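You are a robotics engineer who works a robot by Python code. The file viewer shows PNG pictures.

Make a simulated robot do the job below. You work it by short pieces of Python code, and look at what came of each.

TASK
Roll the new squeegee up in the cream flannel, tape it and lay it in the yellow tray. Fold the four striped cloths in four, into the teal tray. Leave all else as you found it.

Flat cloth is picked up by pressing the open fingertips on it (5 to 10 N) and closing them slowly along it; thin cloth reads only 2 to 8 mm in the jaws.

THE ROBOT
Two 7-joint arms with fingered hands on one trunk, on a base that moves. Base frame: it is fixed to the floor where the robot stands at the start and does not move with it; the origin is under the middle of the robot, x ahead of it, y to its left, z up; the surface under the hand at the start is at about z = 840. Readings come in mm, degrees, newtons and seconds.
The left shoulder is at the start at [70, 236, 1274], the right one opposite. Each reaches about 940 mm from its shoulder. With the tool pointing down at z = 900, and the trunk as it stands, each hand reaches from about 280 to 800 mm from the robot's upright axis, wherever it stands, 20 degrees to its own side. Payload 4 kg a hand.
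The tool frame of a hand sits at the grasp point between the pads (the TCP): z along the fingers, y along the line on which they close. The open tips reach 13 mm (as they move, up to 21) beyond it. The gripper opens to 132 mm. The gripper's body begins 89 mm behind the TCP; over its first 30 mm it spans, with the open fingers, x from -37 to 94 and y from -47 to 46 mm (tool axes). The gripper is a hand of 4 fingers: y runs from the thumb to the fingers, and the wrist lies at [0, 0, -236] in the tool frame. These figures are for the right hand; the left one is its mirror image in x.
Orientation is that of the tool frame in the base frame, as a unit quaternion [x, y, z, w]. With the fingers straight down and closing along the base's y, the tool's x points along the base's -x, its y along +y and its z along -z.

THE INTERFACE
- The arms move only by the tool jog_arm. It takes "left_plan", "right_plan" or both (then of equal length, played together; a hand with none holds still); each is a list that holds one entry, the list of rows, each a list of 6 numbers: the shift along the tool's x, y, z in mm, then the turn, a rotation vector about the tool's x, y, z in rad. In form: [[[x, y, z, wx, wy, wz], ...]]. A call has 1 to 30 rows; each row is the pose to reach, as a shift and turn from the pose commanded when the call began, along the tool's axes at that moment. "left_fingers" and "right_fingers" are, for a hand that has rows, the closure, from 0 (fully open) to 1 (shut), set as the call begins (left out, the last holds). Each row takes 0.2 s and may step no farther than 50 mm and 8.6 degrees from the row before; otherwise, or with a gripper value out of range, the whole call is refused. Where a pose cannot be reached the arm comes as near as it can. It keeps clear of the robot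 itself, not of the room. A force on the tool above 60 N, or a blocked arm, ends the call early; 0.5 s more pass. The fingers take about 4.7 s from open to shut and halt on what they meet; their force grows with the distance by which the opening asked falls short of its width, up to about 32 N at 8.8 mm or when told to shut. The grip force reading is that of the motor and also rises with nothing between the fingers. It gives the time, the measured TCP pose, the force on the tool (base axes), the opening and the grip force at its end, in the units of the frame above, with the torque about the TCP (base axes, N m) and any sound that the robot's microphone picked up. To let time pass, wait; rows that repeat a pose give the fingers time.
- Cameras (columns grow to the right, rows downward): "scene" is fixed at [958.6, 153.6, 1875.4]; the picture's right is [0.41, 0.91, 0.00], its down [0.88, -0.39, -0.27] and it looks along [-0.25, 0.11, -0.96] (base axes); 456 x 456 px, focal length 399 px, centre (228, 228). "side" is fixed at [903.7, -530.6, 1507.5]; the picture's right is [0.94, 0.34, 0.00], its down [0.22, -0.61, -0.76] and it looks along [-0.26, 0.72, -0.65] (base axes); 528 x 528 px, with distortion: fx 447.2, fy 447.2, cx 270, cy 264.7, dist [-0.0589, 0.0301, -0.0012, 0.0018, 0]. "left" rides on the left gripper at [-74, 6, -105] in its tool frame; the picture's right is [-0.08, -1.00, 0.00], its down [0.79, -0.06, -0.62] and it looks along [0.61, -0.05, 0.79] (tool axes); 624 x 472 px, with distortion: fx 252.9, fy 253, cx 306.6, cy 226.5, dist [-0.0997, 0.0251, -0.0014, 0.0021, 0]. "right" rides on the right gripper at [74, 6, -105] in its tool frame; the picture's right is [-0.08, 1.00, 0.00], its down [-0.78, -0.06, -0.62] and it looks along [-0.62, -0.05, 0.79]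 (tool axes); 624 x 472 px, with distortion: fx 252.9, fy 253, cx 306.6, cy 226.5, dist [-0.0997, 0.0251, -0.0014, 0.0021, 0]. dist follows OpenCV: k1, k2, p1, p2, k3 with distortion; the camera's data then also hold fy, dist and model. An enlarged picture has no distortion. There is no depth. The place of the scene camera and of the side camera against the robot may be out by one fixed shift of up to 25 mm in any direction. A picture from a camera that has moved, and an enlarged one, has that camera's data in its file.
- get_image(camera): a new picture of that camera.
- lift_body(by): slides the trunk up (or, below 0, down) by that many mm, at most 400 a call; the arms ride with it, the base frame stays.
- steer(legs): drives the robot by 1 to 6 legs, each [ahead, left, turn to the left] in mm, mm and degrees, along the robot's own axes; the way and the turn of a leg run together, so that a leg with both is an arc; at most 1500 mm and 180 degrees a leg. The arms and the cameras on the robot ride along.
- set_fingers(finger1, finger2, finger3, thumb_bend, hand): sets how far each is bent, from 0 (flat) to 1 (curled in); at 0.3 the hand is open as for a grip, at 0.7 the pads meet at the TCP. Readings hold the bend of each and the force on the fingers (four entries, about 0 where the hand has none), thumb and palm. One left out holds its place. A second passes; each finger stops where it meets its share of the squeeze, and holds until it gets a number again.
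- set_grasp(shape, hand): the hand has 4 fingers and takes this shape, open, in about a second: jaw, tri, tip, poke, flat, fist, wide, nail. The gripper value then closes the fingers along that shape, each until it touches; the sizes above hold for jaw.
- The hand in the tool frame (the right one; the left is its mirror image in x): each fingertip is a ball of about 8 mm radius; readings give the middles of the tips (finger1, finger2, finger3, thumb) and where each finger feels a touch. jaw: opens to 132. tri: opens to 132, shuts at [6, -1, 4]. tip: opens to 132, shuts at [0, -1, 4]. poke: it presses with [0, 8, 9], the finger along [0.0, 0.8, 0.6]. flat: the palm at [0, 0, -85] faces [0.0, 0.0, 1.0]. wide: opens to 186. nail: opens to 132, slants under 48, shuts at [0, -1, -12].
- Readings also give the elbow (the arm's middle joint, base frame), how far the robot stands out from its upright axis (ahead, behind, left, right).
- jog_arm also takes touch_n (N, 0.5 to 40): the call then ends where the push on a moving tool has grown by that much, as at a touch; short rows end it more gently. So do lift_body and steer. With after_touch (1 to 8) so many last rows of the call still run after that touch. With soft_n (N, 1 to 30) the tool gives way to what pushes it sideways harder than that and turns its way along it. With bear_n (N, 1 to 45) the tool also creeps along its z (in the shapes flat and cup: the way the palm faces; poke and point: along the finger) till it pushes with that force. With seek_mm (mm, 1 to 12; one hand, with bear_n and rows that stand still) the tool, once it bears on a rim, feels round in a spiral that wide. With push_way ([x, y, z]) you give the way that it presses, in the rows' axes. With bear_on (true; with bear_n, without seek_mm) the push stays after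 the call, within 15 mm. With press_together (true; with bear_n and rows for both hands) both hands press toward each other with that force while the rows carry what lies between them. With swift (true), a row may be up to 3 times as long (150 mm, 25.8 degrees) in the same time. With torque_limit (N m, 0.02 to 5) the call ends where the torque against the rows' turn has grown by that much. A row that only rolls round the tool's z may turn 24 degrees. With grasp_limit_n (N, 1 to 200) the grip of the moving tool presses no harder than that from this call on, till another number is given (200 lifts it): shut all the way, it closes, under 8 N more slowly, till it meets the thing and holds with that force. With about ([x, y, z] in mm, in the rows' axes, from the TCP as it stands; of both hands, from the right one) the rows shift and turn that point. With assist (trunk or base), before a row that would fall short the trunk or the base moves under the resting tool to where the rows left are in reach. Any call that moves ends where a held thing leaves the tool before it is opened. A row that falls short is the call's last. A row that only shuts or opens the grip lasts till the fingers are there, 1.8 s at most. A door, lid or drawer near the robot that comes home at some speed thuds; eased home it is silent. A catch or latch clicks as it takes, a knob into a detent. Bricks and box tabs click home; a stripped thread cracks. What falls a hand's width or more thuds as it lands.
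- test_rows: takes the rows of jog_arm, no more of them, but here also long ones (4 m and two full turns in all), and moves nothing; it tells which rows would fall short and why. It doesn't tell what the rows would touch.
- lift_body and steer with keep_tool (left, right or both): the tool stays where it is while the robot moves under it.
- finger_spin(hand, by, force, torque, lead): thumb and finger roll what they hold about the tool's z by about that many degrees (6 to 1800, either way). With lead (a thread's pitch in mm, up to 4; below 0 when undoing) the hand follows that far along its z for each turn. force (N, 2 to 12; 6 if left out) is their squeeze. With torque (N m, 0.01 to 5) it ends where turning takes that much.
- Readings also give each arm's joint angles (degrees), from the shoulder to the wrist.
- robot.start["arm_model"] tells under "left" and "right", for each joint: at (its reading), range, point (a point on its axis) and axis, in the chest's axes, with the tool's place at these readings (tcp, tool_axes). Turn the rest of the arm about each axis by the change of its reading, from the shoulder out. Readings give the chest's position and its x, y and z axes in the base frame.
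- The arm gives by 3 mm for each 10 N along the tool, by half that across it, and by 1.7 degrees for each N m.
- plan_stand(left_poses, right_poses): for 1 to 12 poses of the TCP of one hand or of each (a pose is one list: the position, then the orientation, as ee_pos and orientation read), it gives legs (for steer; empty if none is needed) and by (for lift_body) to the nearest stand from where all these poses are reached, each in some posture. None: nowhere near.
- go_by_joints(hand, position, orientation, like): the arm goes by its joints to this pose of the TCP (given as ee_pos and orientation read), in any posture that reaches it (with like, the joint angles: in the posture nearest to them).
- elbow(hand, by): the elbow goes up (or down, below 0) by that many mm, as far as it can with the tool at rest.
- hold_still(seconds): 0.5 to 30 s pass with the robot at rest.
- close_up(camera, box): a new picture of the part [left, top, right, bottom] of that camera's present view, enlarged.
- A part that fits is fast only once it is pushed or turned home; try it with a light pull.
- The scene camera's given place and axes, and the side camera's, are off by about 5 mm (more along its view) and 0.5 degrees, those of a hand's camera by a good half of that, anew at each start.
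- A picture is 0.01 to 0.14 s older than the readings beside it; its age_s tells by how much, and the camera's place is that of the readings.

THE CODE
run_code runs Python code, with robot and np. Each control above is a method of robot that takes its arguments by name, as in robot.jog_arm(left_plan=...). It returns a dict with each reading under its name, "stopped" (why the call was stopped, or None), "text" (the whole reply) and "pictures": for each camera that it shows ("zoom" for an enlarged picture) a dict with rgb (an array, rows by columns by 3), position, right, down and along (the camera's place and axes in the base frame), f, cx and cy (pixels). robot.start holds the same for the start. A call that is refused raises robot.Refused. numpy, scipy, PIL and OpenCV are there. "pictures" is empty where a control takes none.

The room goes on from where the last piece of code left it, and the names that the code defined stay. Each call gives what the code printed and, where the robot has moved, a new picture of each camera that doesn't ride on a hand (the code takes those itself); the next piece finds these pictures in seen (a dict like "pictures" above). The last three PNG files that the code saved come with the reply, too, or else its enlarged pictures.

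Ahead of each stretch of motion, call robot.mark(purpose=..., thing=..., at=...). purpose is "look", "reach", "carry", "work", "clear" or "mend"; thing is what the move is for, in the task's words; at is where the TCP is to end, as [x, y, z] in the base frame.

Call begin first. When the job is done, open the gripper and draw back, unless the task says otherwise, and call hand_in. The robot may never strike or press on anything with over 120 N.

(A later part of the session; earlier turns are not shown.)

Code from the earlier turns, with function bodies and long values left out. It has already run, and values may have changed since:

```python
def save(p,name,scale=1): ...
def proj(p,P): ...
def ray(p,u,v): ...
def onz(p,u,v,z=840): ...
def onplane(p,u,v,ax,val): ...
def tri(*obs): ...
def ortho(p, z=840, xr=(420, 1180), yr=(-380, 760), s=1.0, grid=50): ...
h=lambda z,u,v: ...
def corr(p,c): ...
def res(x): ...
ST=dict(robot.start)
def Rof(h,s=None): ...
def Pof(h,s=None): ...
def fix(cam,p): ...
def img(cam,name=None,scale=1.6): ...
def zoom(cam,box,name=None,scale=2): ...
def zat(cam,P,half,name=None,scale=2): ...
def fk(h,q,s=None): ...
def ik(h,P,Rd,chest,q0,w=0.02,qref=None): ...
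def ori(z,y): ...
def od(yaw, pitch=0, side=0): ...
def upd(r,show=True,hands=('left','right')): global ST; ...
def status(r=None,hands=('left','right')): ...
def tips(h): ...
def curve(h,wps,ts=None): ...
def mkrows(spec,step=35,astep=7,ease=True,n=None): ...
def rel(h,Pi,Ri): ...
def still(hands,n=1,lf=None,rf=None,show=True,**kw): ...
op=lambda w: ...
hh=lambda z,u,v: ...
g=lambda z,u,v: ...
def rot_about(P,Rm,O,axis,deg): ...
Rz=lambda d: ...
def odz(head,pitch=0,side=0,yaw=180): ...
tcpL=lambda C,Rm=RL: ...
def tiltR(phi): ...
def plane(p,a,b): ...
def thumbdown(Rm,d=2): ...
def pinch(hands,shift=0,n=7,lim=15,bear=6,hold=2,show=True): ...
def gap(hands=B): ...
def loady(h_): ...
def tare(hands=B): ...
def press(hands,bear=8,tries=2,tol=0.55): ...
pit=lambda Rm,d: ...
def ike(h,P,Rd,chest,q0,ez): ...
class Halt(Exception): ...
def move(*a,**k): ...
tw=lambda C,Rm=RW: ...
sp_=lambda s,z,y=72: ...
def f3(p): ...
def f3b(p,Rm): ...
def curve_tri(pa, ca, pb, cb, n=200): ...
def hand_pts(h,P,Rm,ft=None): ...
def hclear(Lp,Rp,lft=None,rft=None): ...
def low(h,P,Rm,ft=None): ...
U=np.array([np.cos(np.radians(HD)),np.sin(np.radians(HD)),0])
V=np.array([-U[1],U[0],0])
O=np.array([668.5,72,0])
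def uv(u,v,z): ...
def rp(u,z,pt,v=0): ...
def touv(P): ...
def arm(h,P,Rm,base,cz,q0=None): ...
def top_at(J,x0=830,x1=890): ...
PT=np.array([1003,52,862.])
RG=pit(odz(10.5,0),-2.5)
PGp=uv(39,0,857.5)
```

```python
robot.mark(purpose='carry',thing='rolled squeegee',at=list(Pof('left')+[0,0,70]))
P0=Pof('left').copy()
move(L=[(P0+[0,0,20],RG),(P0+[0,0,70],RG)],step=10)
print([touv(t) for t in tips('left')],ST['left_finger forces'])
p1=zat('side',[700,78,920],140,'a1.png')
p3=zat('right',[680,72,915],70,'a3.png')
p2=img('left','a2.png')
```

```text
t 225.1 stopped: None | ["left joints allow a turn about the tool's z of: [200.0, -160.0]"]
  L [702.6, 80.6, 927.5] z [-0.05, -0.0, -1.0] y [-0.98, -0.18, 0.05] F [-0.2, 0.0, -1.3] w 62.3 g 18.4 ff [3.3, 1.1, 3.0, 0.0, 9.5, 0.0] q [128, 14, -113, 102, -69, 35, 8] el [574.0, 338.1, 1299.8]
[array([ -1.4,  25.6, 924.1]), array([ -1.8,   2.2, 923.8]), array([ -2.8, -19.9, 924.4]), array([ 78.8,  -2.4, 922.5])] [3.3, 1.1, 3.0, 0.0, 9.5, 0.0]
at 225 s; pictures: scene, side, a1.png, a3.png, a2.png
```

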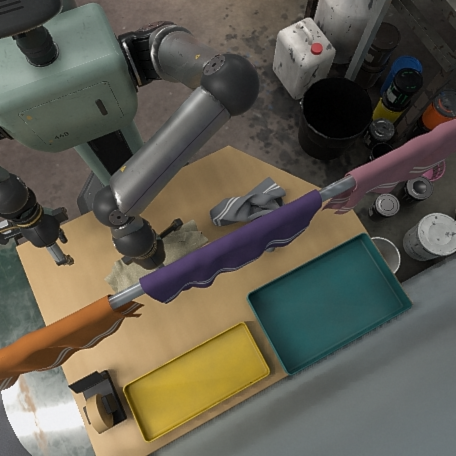

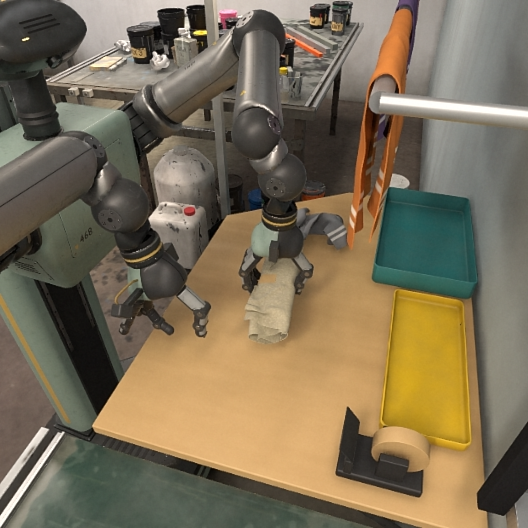

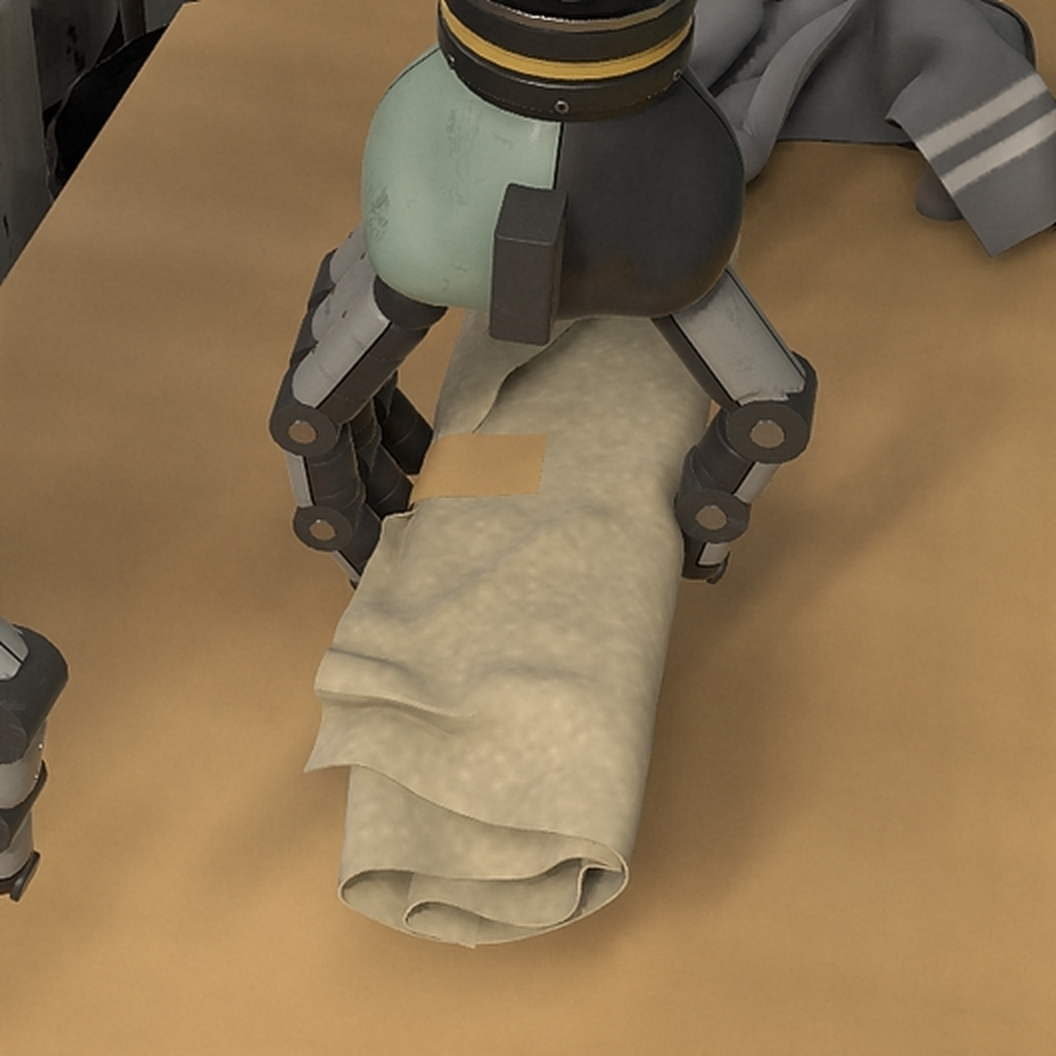

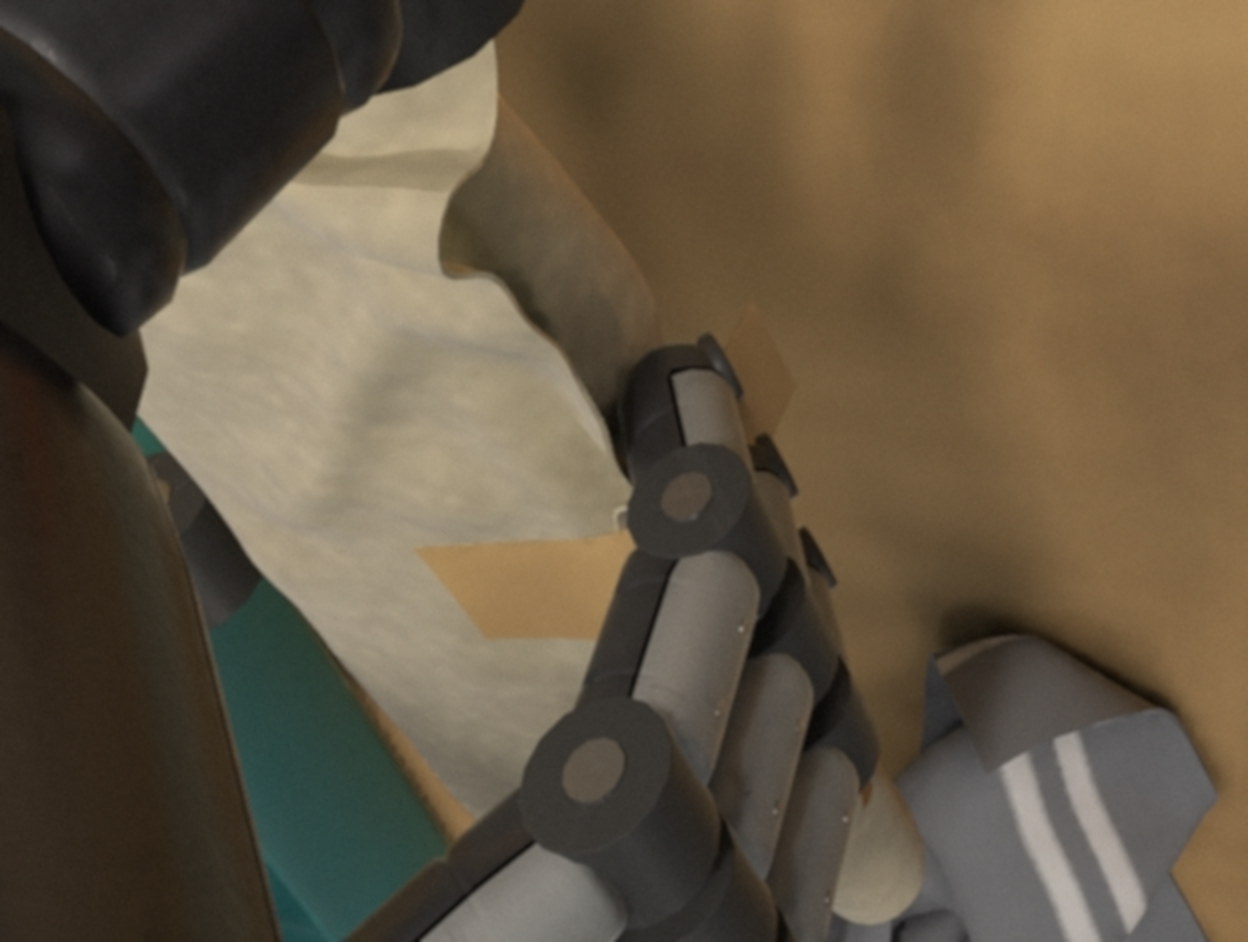

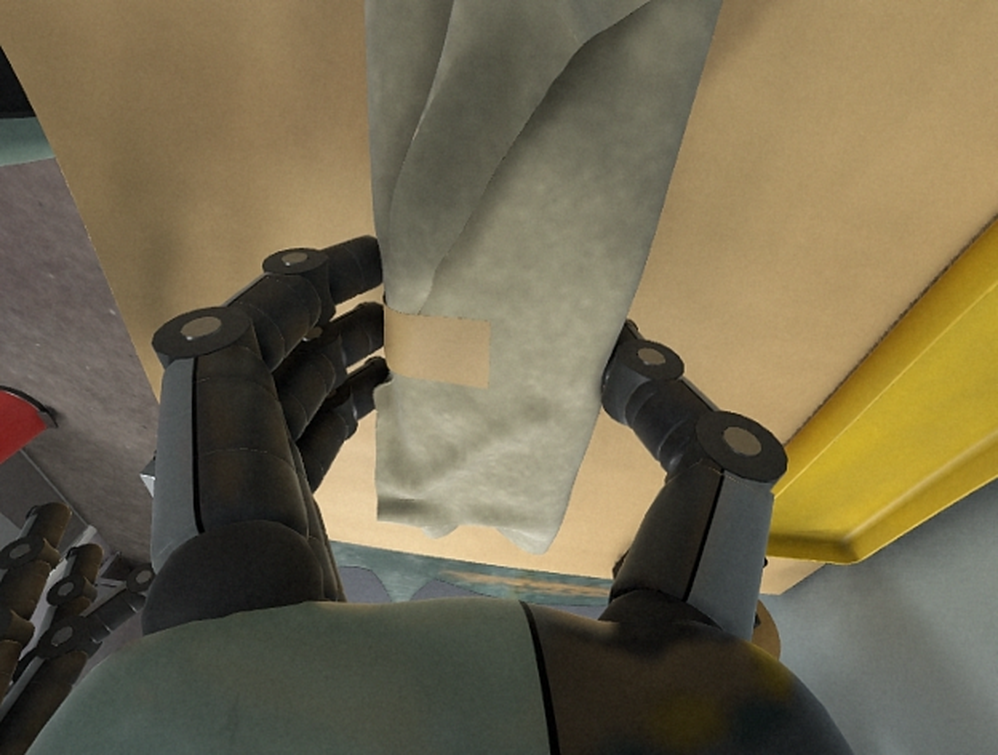

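```python
def onv(pic,u,v,vv):
    o,d=ray(*hh(pic,u,v)) if True else None
    return o,d
r=ray(*hh(p3,752,303)); print(r)
```

```text
(array([ 573.8, -179.2, 1054.1]), array([ 0.3,  0.8, -0.5]))
at 225 s; pictures: none, as the robot has not moved
```

```python
np.set_printoptions(precision=2,suppress=True)
for (u,v),vs in (((752,303),(-12,-10,-8)),((797,382),(12,14,16))):
    o,d=ray(*hh(p3,u,v))
    for vv in vs:
        t=(vv-(o-O)@V)/(d@V); print(touv(o+t*d))
np.set_printoptions(precision=1,suppress=True)
ps=zat('scene',[1005,50,850],190,'a1.png')
pd=zat('side',[1005,50,850],190,'a2.png')
```

```text
[ -2.17 -12.   894.18]
[ -0.75 -10.   892.66]
[  0.66  -8.   891.14]
[  0.7   12.   890.73]
[  2.    14.   889.34]
[  3.29  16.   887.94]
at 225 s; pictures: a1.png, a2.png
```

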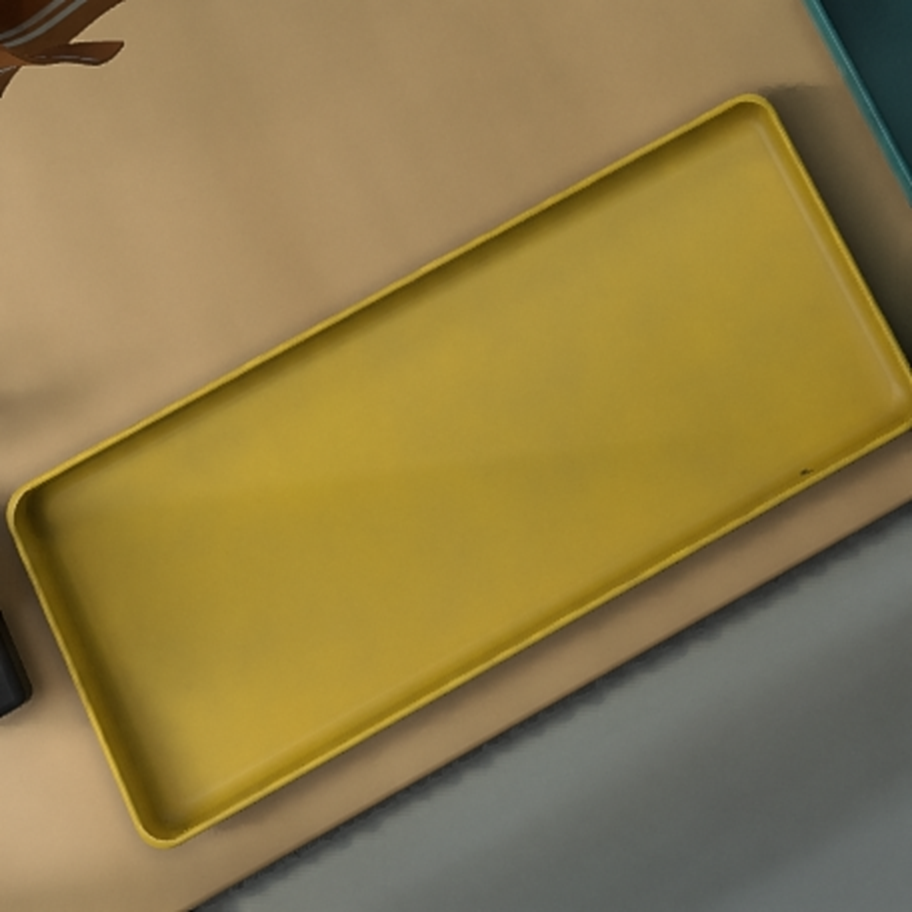

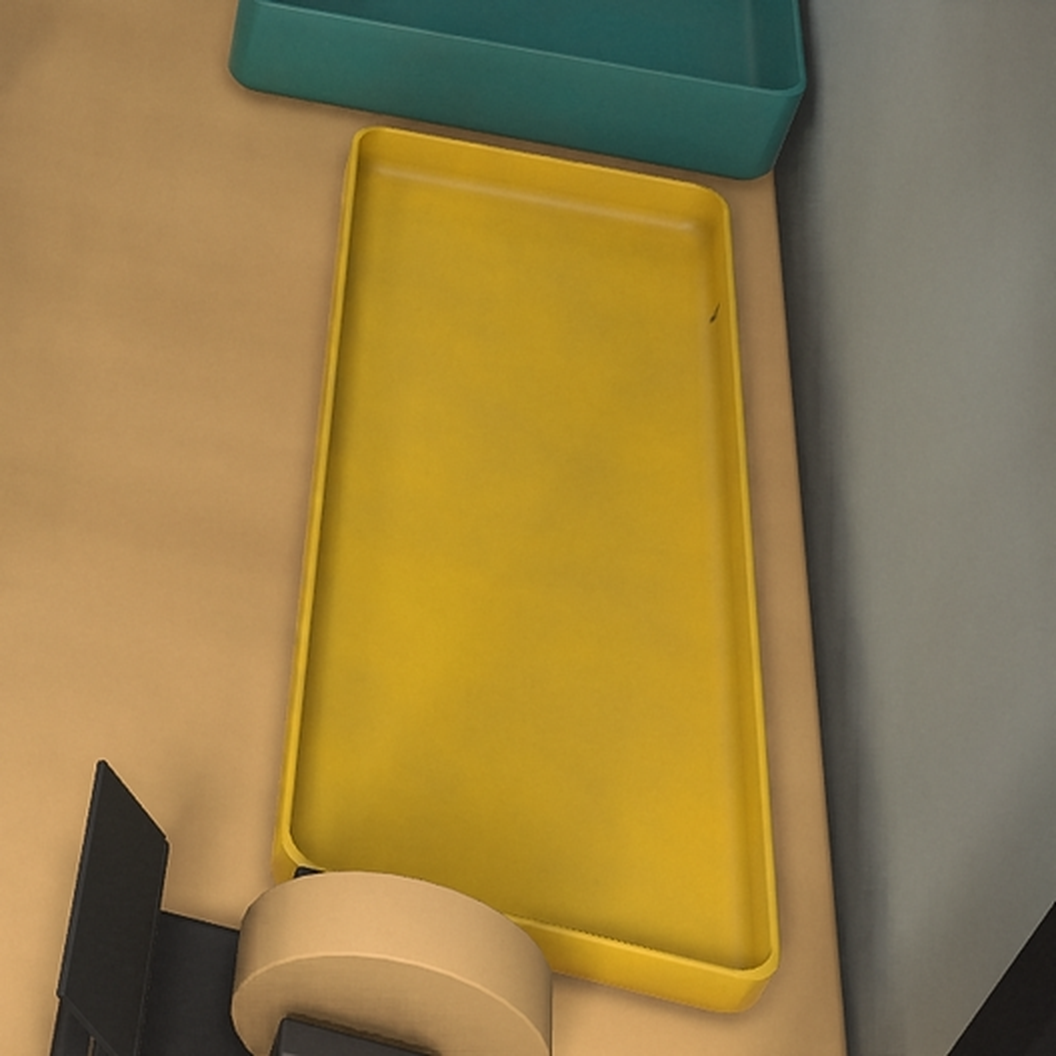

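```python
for a,b in (((14,500),(293,853)),((757,97),(364,132)),((163,845),(770,967))):
    print(tri(hh(ps,*a),hh(pd,*b)))
print('mark',tri(hh(ps,806,472),hh(pd,714,315)))
for nm,pts in (('near',[(100,449),(400,287),(700,123)]),('far',[(250,797),(500,655),(850,457)]),('right',[(40,590),(120,780)]),('left',[(795,160),(890,345)])):
    print(nm,[onz(*hh(ps,u,v),868) for u,v in pts])
for nm,pts in (('near',[(295,760),(318,500),(348,200)]),('far',[(771,900),(752,550),(731,250)])):
    print(nm,[onz(*hh(pd,u,v),868) for u,v in pts])
print('roll right end',[touv(onz(*hh(p1,u,v),915)) for u,v in [(340,895),(470,945),(627,880)]])
pq=zat('scene',[700,80,920],170,'a1.png')
```

```text
(array([ 948.5, -108.9,  865.7]), [0.4, 0.4])
(array([927.9, 212.9, 863.8]), [0.2, 0.2])
(array([1082. ,  -99.2,  866.3]), [0.3, 0.3])
mark (array([1063.8,  171.5,  850.6]), [0.4, 0.4])
near [array([944.4, -71.8, 868. ]), array([936.7,  55.7, 868. ]), array([928.1, 187.9, 868. ])]
far [array([1080.3,  -63.8,  868. ]), array([1073.7,   39.5,  868. ]), array([1064.5,  189. ,  868. ])]
right [array([ 982. , -110.1,  868. ]), array([1055.3, -105.6,  868. ])]
left [array([956.3, 216.2, 868. ]), array([1034.1,  220.5,  868. ])]
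near [array([944.6, -79.2, 868. ]), array([936.8,  21.9, 868. ]), array([926.8, 168.2, 868. ])]
far [array([1081.3,  -78.8,  868. ]), array([1074. ,   49.2,  868. ]), array([1064.3,  189.4,  868. ])]
roll right end [array([  -1.2, -128. ,  915. ]), array([  31.4, -139.9,  915. ]), array([  66.7, -116.1,  915. ])]
at 225 s; pictures: a1.png
```

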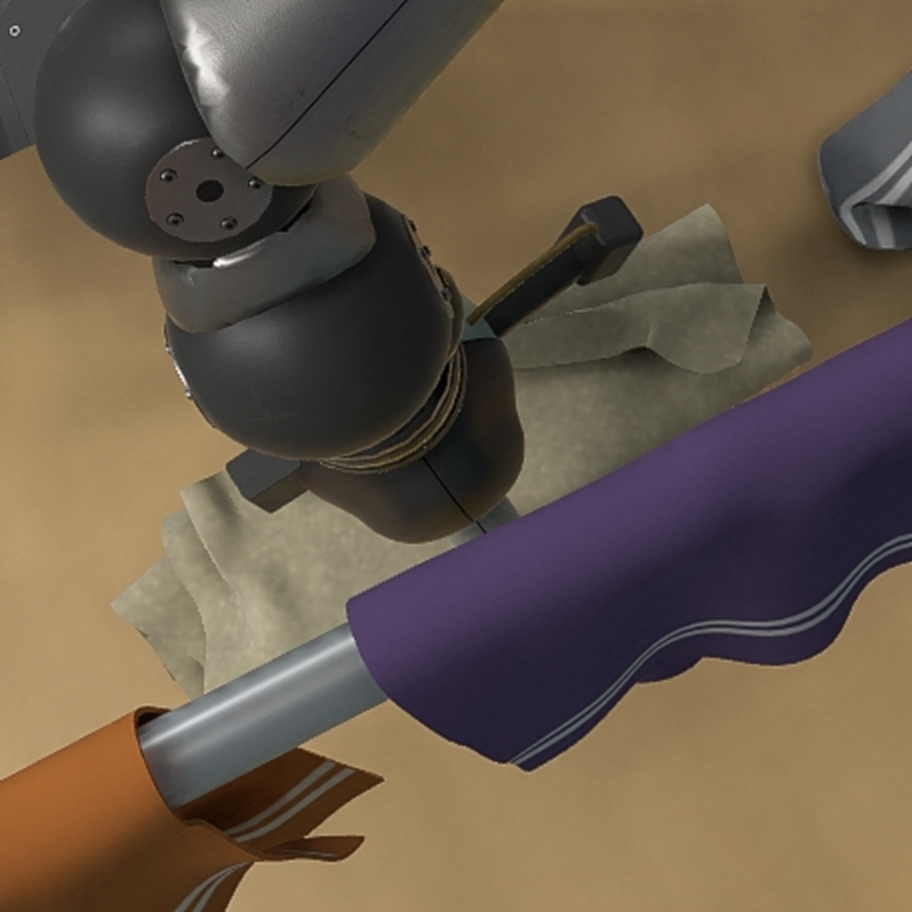

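```python
P0=Pof('left').copy(); P0[2]=0
RG2=pit(odz(10.5,0),-0.5)
def pq_(du,z): return (P0+du*U+[0,0,z],RG2)
robot.mark(purpose='work',thing='tape',at=list(pq_(-10,858)[0]))
move(L=[pq_(18,879)],step=16,show=False)
move(L=[pq_(14,875),pq_(2,871),pq_(-6,866)],step=5)
p3=zat('right',[670,72,855],55,'a3.png')
p1=zat('side',[690,78,860],80,'a1.png')
```

```text
t 228.5 stopped: None | ["left joints allow a turn about the tool's z of: [200.0, -160.0]"]
  L [696.7, 79.1, 866.3] z [-0.01, 0.0, -1.0] y [-0.98, -0.18, 0.01] F [0.0, 0.0, -0.8] w 62.3 g 18.2 ff [3.3, 1.5, 3.0, 0.0, 9.8, 0.0] q [121, 14, -114, 107, -66, 25, 12] el [593.9, 337.9, 1268.0]
at 229 s; pictures: scene, side, a3.png, a1.png
```

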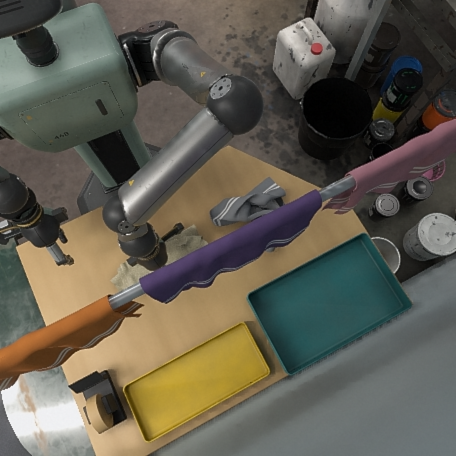

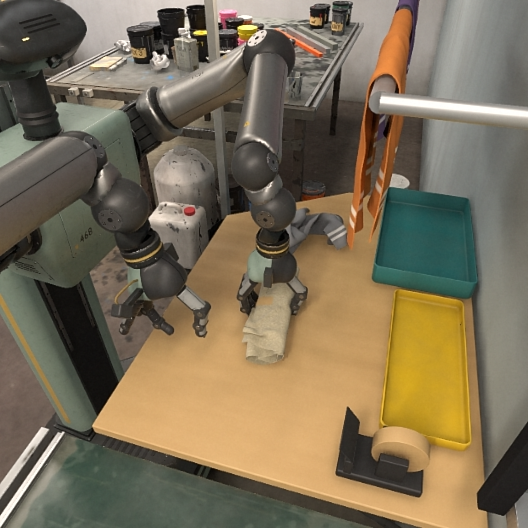

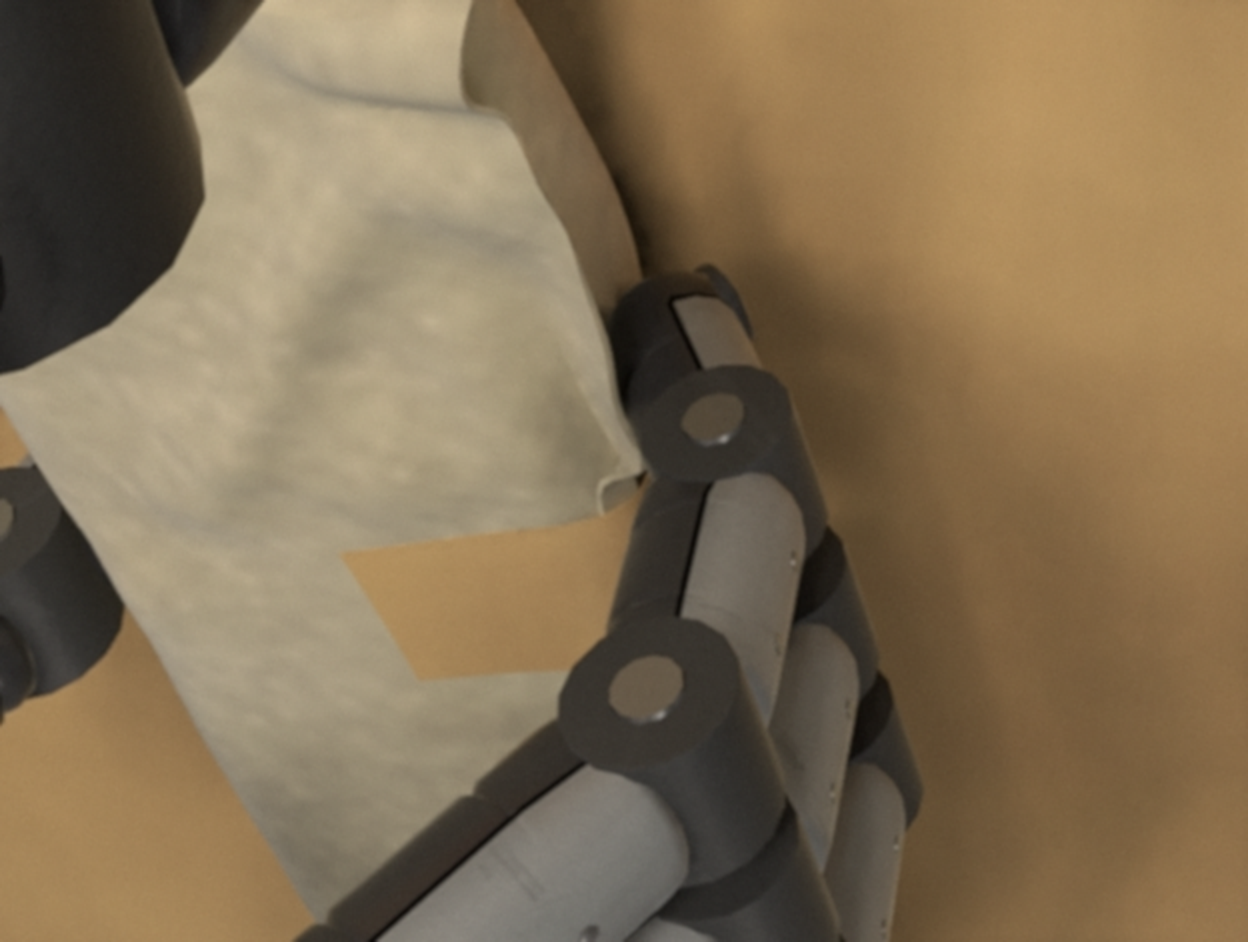

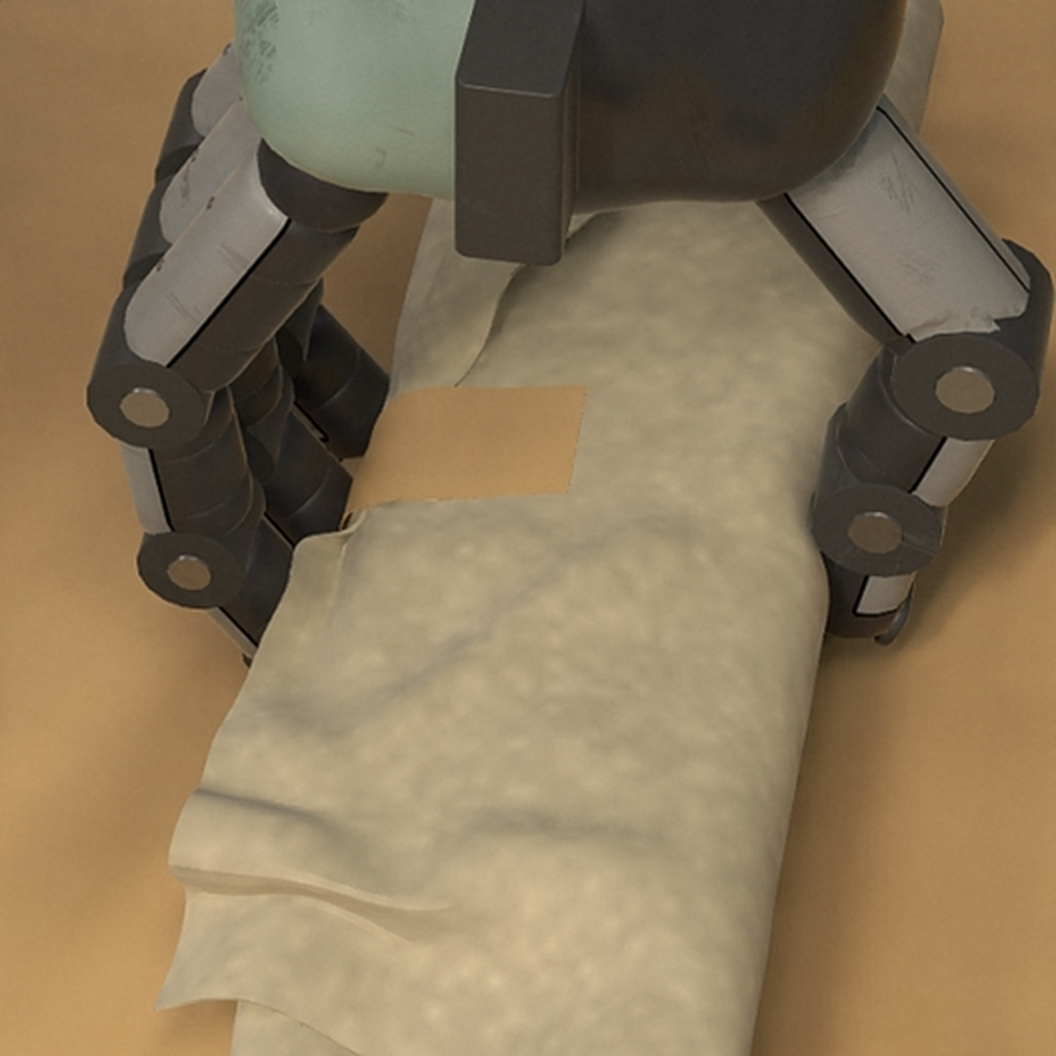

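```python
move(L=[pq_(-9,860)],n=2,show=False)
still(['left'],n=6,bear_n=8)
print(ST['left_finger forces'])
robot.mark(purpose='carry',thing='rolled squeegee',at=[1005,55,860])
move(L=[pq_(10,915)],step=14)
p3=zat('right',[685,72,905],60,'a3.png')
p1=zat('side',[710,78,905],140,'a1.png')
```

```text
t 230.9 stopped: None | ["left joints allow a turn about the tool's z of: [200.0, -160.0]"]
  L [694.0, 78.1, 859.0] z [-0.01, -0.0, -1.0] y [-0.98, -0.18, 0.01] F [-0.7, -0.6, 3.6] w 62.3 g 17.7 ff [4.1, 1.3, 3.3, 0.0, 10.2, 0.1] q [120, 14, -114, 107, -65, 24, 13] el [596.8, 339.1, 1262.9]
[4.1, 1.3, 3.3, 0.0, 10.2, 0.1]
t 232.5 stopped: None | ["left joints allow a turn about the tool's z of: [200.0, -160.0]"]
  L [711.8, 83.1, 912.3] z [-0.0, 0.01, -1.0] y [-0.98, -0.18, 0.0] F [-0.4, -0.1, -1.5] w 62.3 g 18.1 ff [4.2, 1.2, 3.6, 0.1, 10.2, 0.0] q [125, 14, -113, 103, -69, 30, 8] el [580.9, 338.8, 1289.1]
at 233 s; pictures: scene, side, a3.png, a1.png
```

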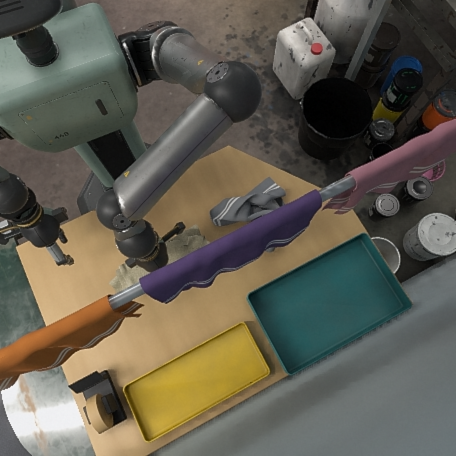

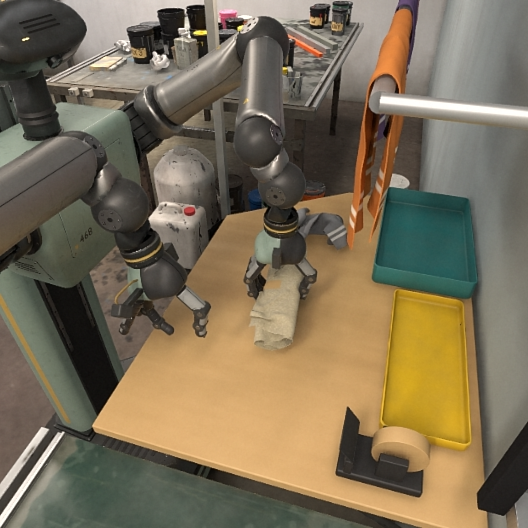

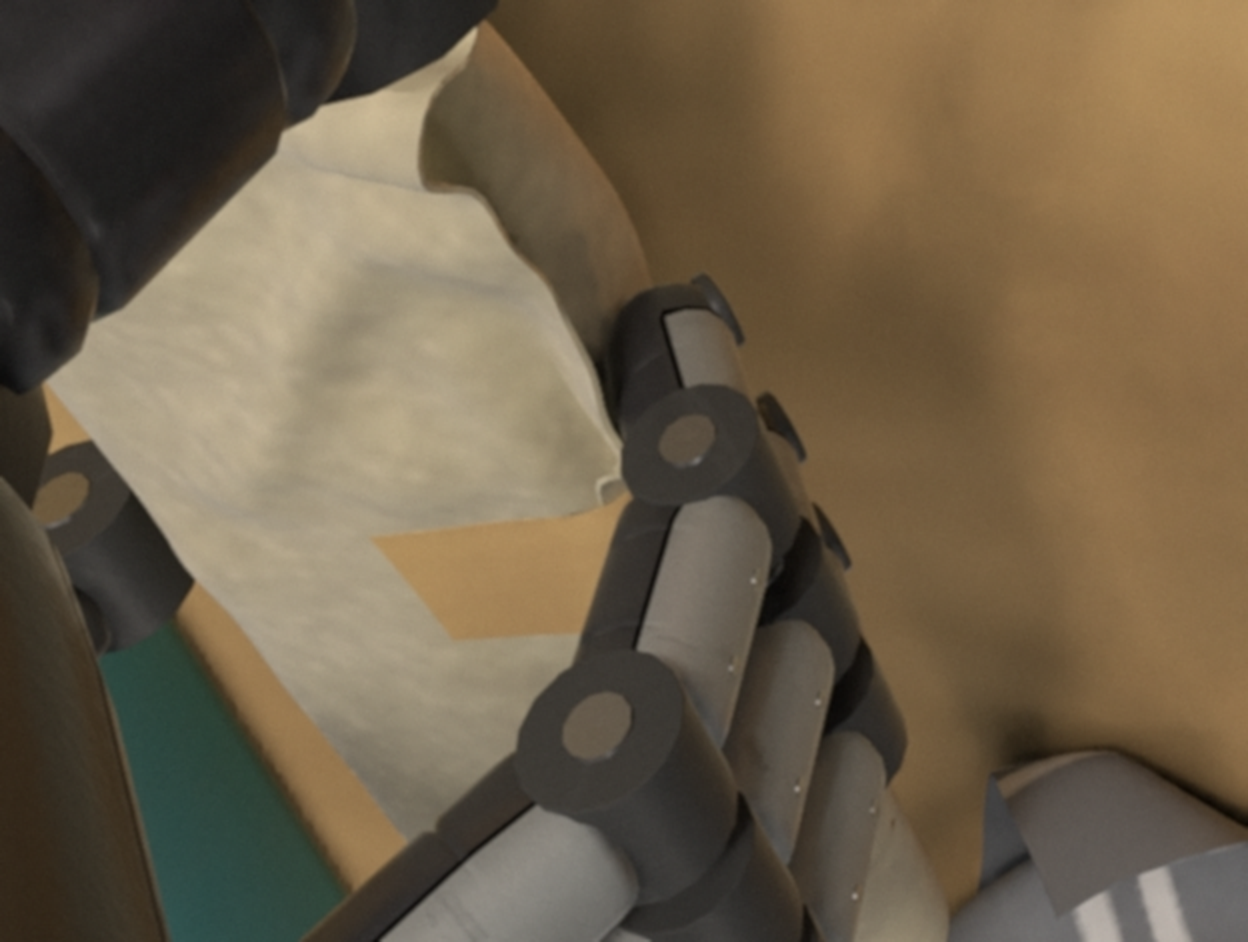

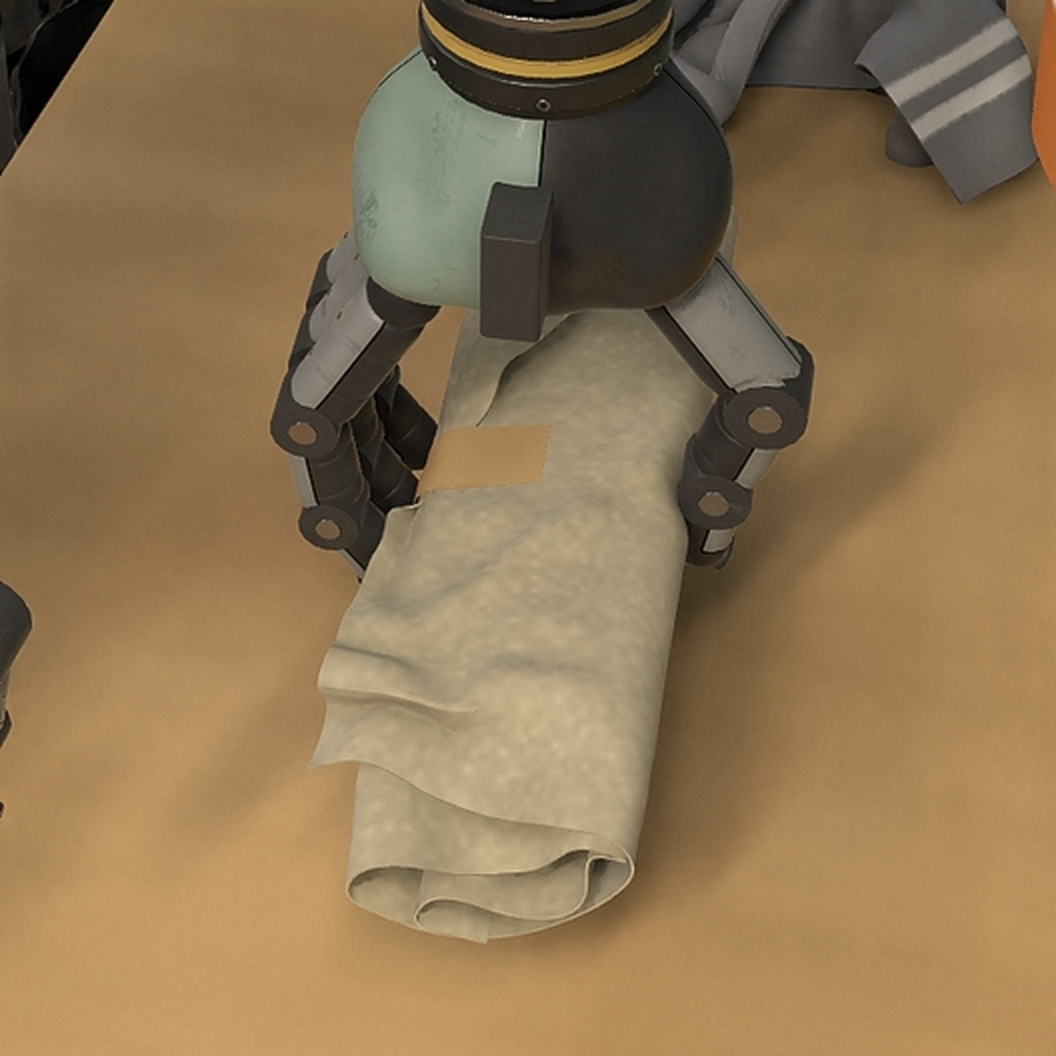

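```python
robot.mark(purpose='carry',thing='rolled squeegee',at=[1005,55,862])
r=robot.steer(legs=[[50,-8,-15]],keep_tool='left'); upd(r); print(ST['robot x, y, heading'],ST['chest position'])
RTr=odz(3.6,2)
PTr=np.array([1003.5,55,862.])
move(L=[(np.array([900,62,912.]),odz(5,1)),(PTr+[0,0,42],RTr),(PTr,RTr)],step=30,test=True)
```

```text
t 235.2 stopped: None | []
  L [712.5, 81.1, 912.2] z [-0.0, 0.0, -1.0] y [-0.98, -0.17, 0.0] F [0.0, -0.1, -1.4] w 62.3 g 18.3 ff [4.2, 1.3, 3.6, 0.0, 10.0, 0.0] q [130, 38, -113, 128, -73, 26, 23] el [674.0, 363.9, 1281.0]
  R [599.3, -214.5, 955.3] z [0.26, -0.06, -0.96] y [-0.94, 0.23, -0.26] F [0.0, 0.1, 0.4] w 45.0 g 0.1 ff [0.0, 0.1, 0.0, 0.1, 0.1, 0.0] q [128, 41, -91, 144, -84, 20, 12] el [437.0, -469.0, 1271.9]
[268.8, 34.5, -15.5] [274.9, 33.5, 1100.5]
rows 13 every row is in reach
left fingertips at the last pose, as now bent (base frame): [[965.0, 75.0, 856.0], [966.0, 53.0, 856.0], [969.0, 30.0, 856.0], [1047.0, 58.0, 861.0]]
at 235 s; pictures: scene, side
```

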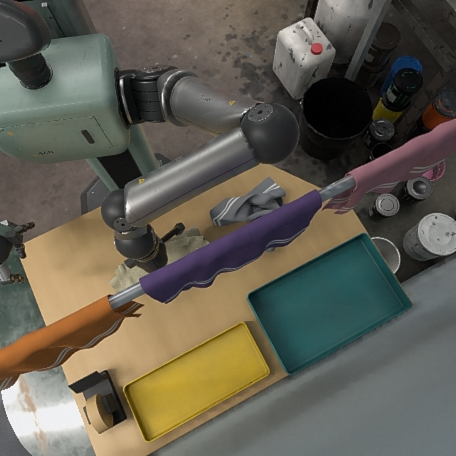

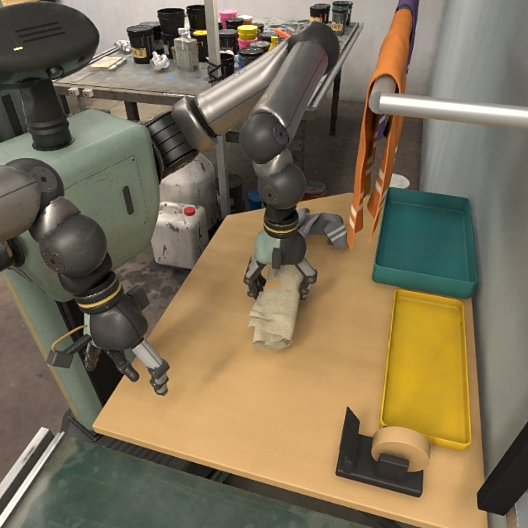

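```python
move(L=[(np.array([900,62,914.]),odz(5,1)),(PTr+[0,0,38],RTr)],step=30)
p1=zat('side',[1005,55,880],170,'a1.png')
p2=img('left','a2.png')
p3=zat('scene',[1005,55,880],190,'a3.png')
```

```text
t 238.7 stopped: None | ["left joints allow a turn about the tool's z of: [150.0, -210.0]"]
  L [1003.4, 54.1, 900.7] z [0.04, 0.0, -1.0] y [-1.0, -0.07, -0.04] F [-0.5, 0.0, -1.2] w 62.3 g 18.2 ff [4.2, 1.3, 3.9, 0.0, 9.9, 0.1] q [117, 9, -139, 53, -68, 45, -29] el [719.0, 191.8, 1236.1]
at 240 s; pictures: scene, side, a1.png, a2.png, a3.png
```

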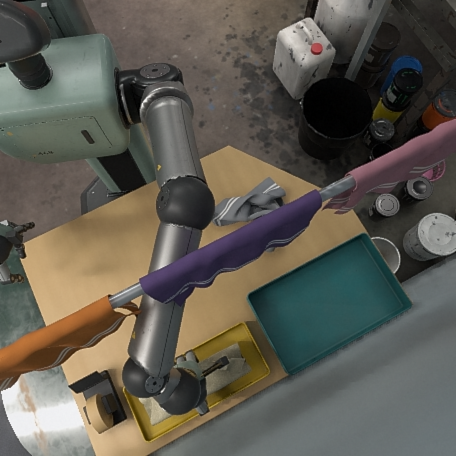

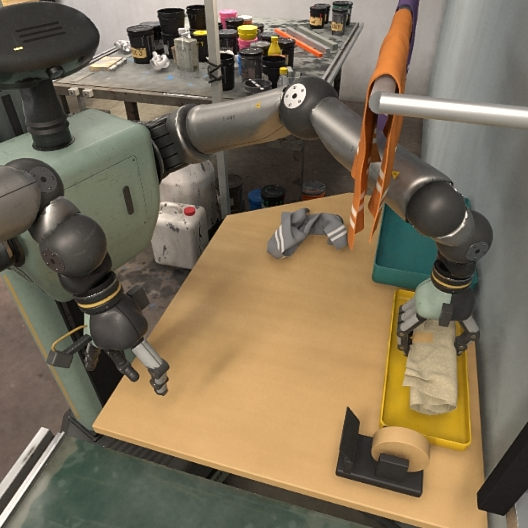

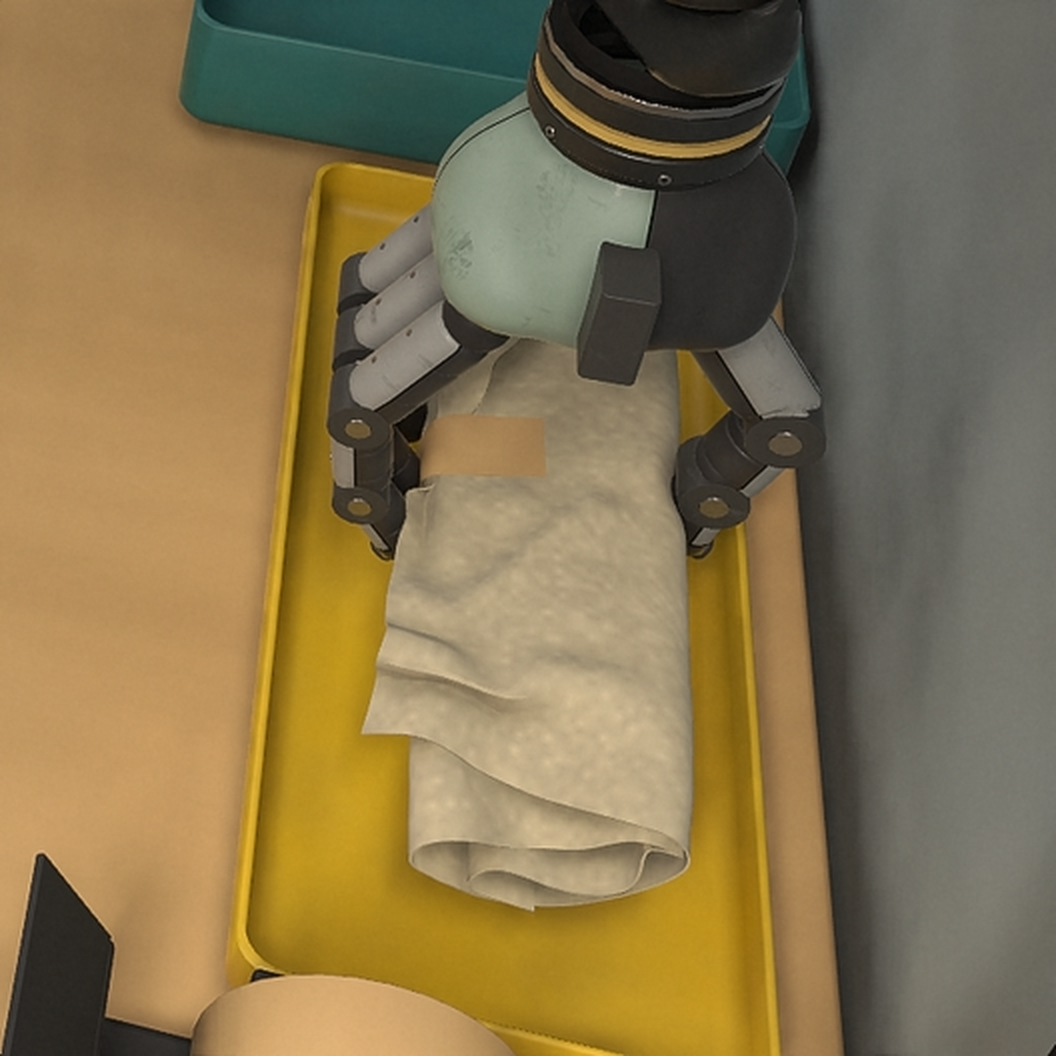

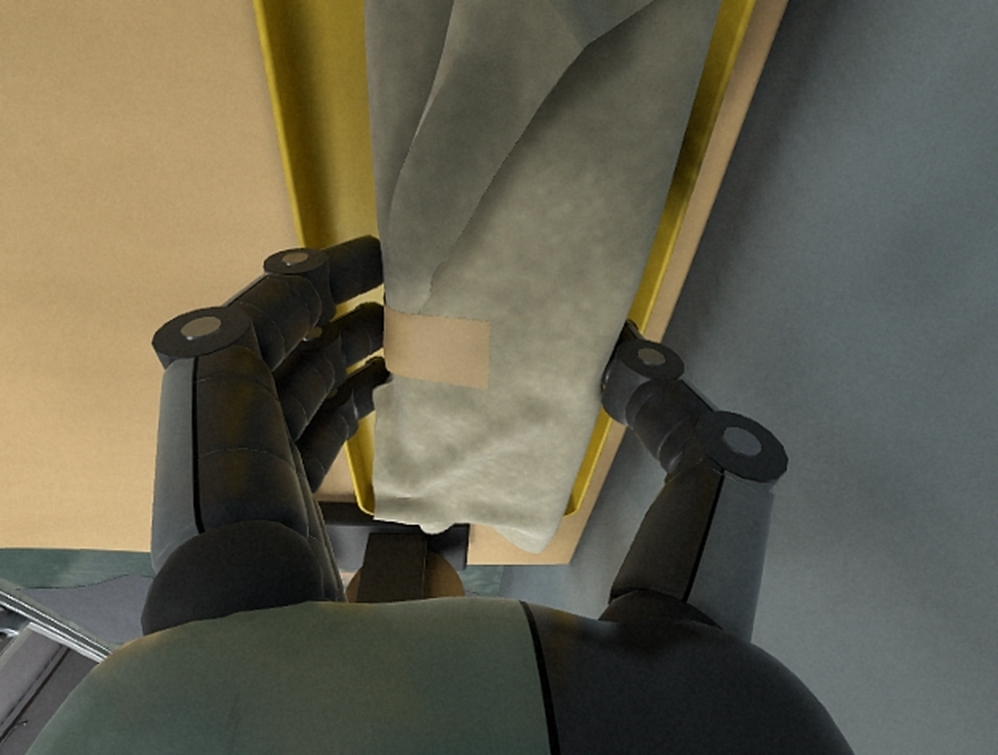

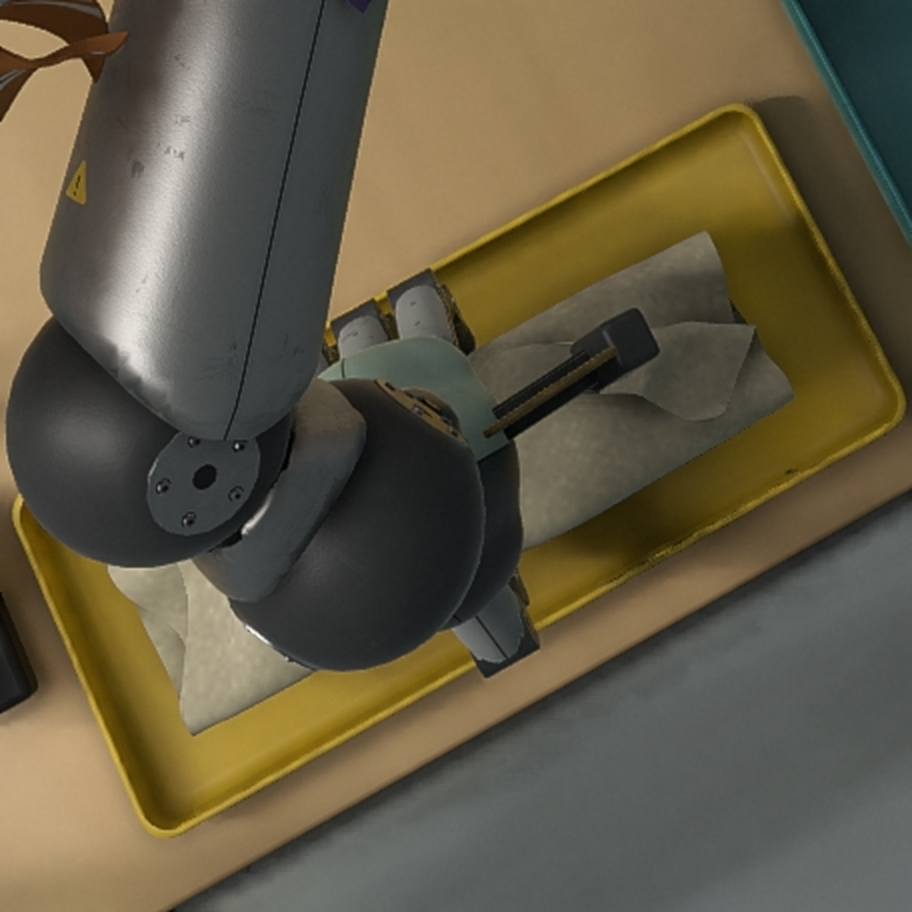

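```python
for (u,v),yy in (((358,507),21),((714,508),48)):
    o,d=ray(*hh(p1,u,v)); print(o+d*(yy-o[1])/d[1])
print([onz(*hh(p3,u,v),890) for u,v in [(708,232),(793,400),(190,735),(110,572)]])
print([onz(*g(p2,u,v),866) for u,v in [(283,150),(300,240),(740,30),(690,170),(650,290)]])
```

```text
[954.3  21.  906.1]
[1051.4   48.   914.4]
[array([967. , 178.9, 890. ]), array([1037.2,  183. ,  890. ]), array([1052. ,  -72.6,  890. ]), array([986.9, -79.9, 890. ])]
[array([932.2,  95.4, 866. ]), array([934. ,  65.1, 866. ]), array([1065.4,  145.8,  866. ]), array([1066.6,  106.4,  866. ]), array([1069.5,   60.4,  866. ])]
at 240 s; pictures: none, as the robot has not moved
```

```python
PTr=np.array([1008,55,858.])
robot.mark(purpose='carry',thing='rolled squeegee',at=list(PTr+[0,0,4]))
move(L=[(PTr+[0,0,16],RTr)],step=14,show=False)
move(L=[(PTr,RTr)],step=3,touch_n=3.0)
print(ST['left_finger forces'])
p1=zat('side',[1005,55,860],120,'a1.png')
```

```text
t 242.5 stopped: stopped in row 6 (left hand): the force on the tool changed by as much as was asked; the commanded pose now lies on the row's line, as far along as the tool got | ["left joints allow a turn about the tool's z of: [150.0, -210.0]", "stopped in row 6 (left hand): the force on the tool changed by as much as was asked; the commanded pose now lies on the row's line, as far along as the tool got"]
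  L [1007.6, 54.2, 863.8] z [0.03, -0.0, -1.0] y [-1.0, -0.06, -0.03] F [-0.6, 0.4, 0.5] w 62.3 g 18.0 ff [4.1, 1.2, 3.5, 0.0, 9.9, 0.1] q [112, 10, -135, 50, -69, 41, -31] el [729.1, 193.1, 1207.8]
[4.1, 1.2, 3.5, 0.0, 9.9, 0.1]
at 243 s; pictures: scene, side, a1.png
```

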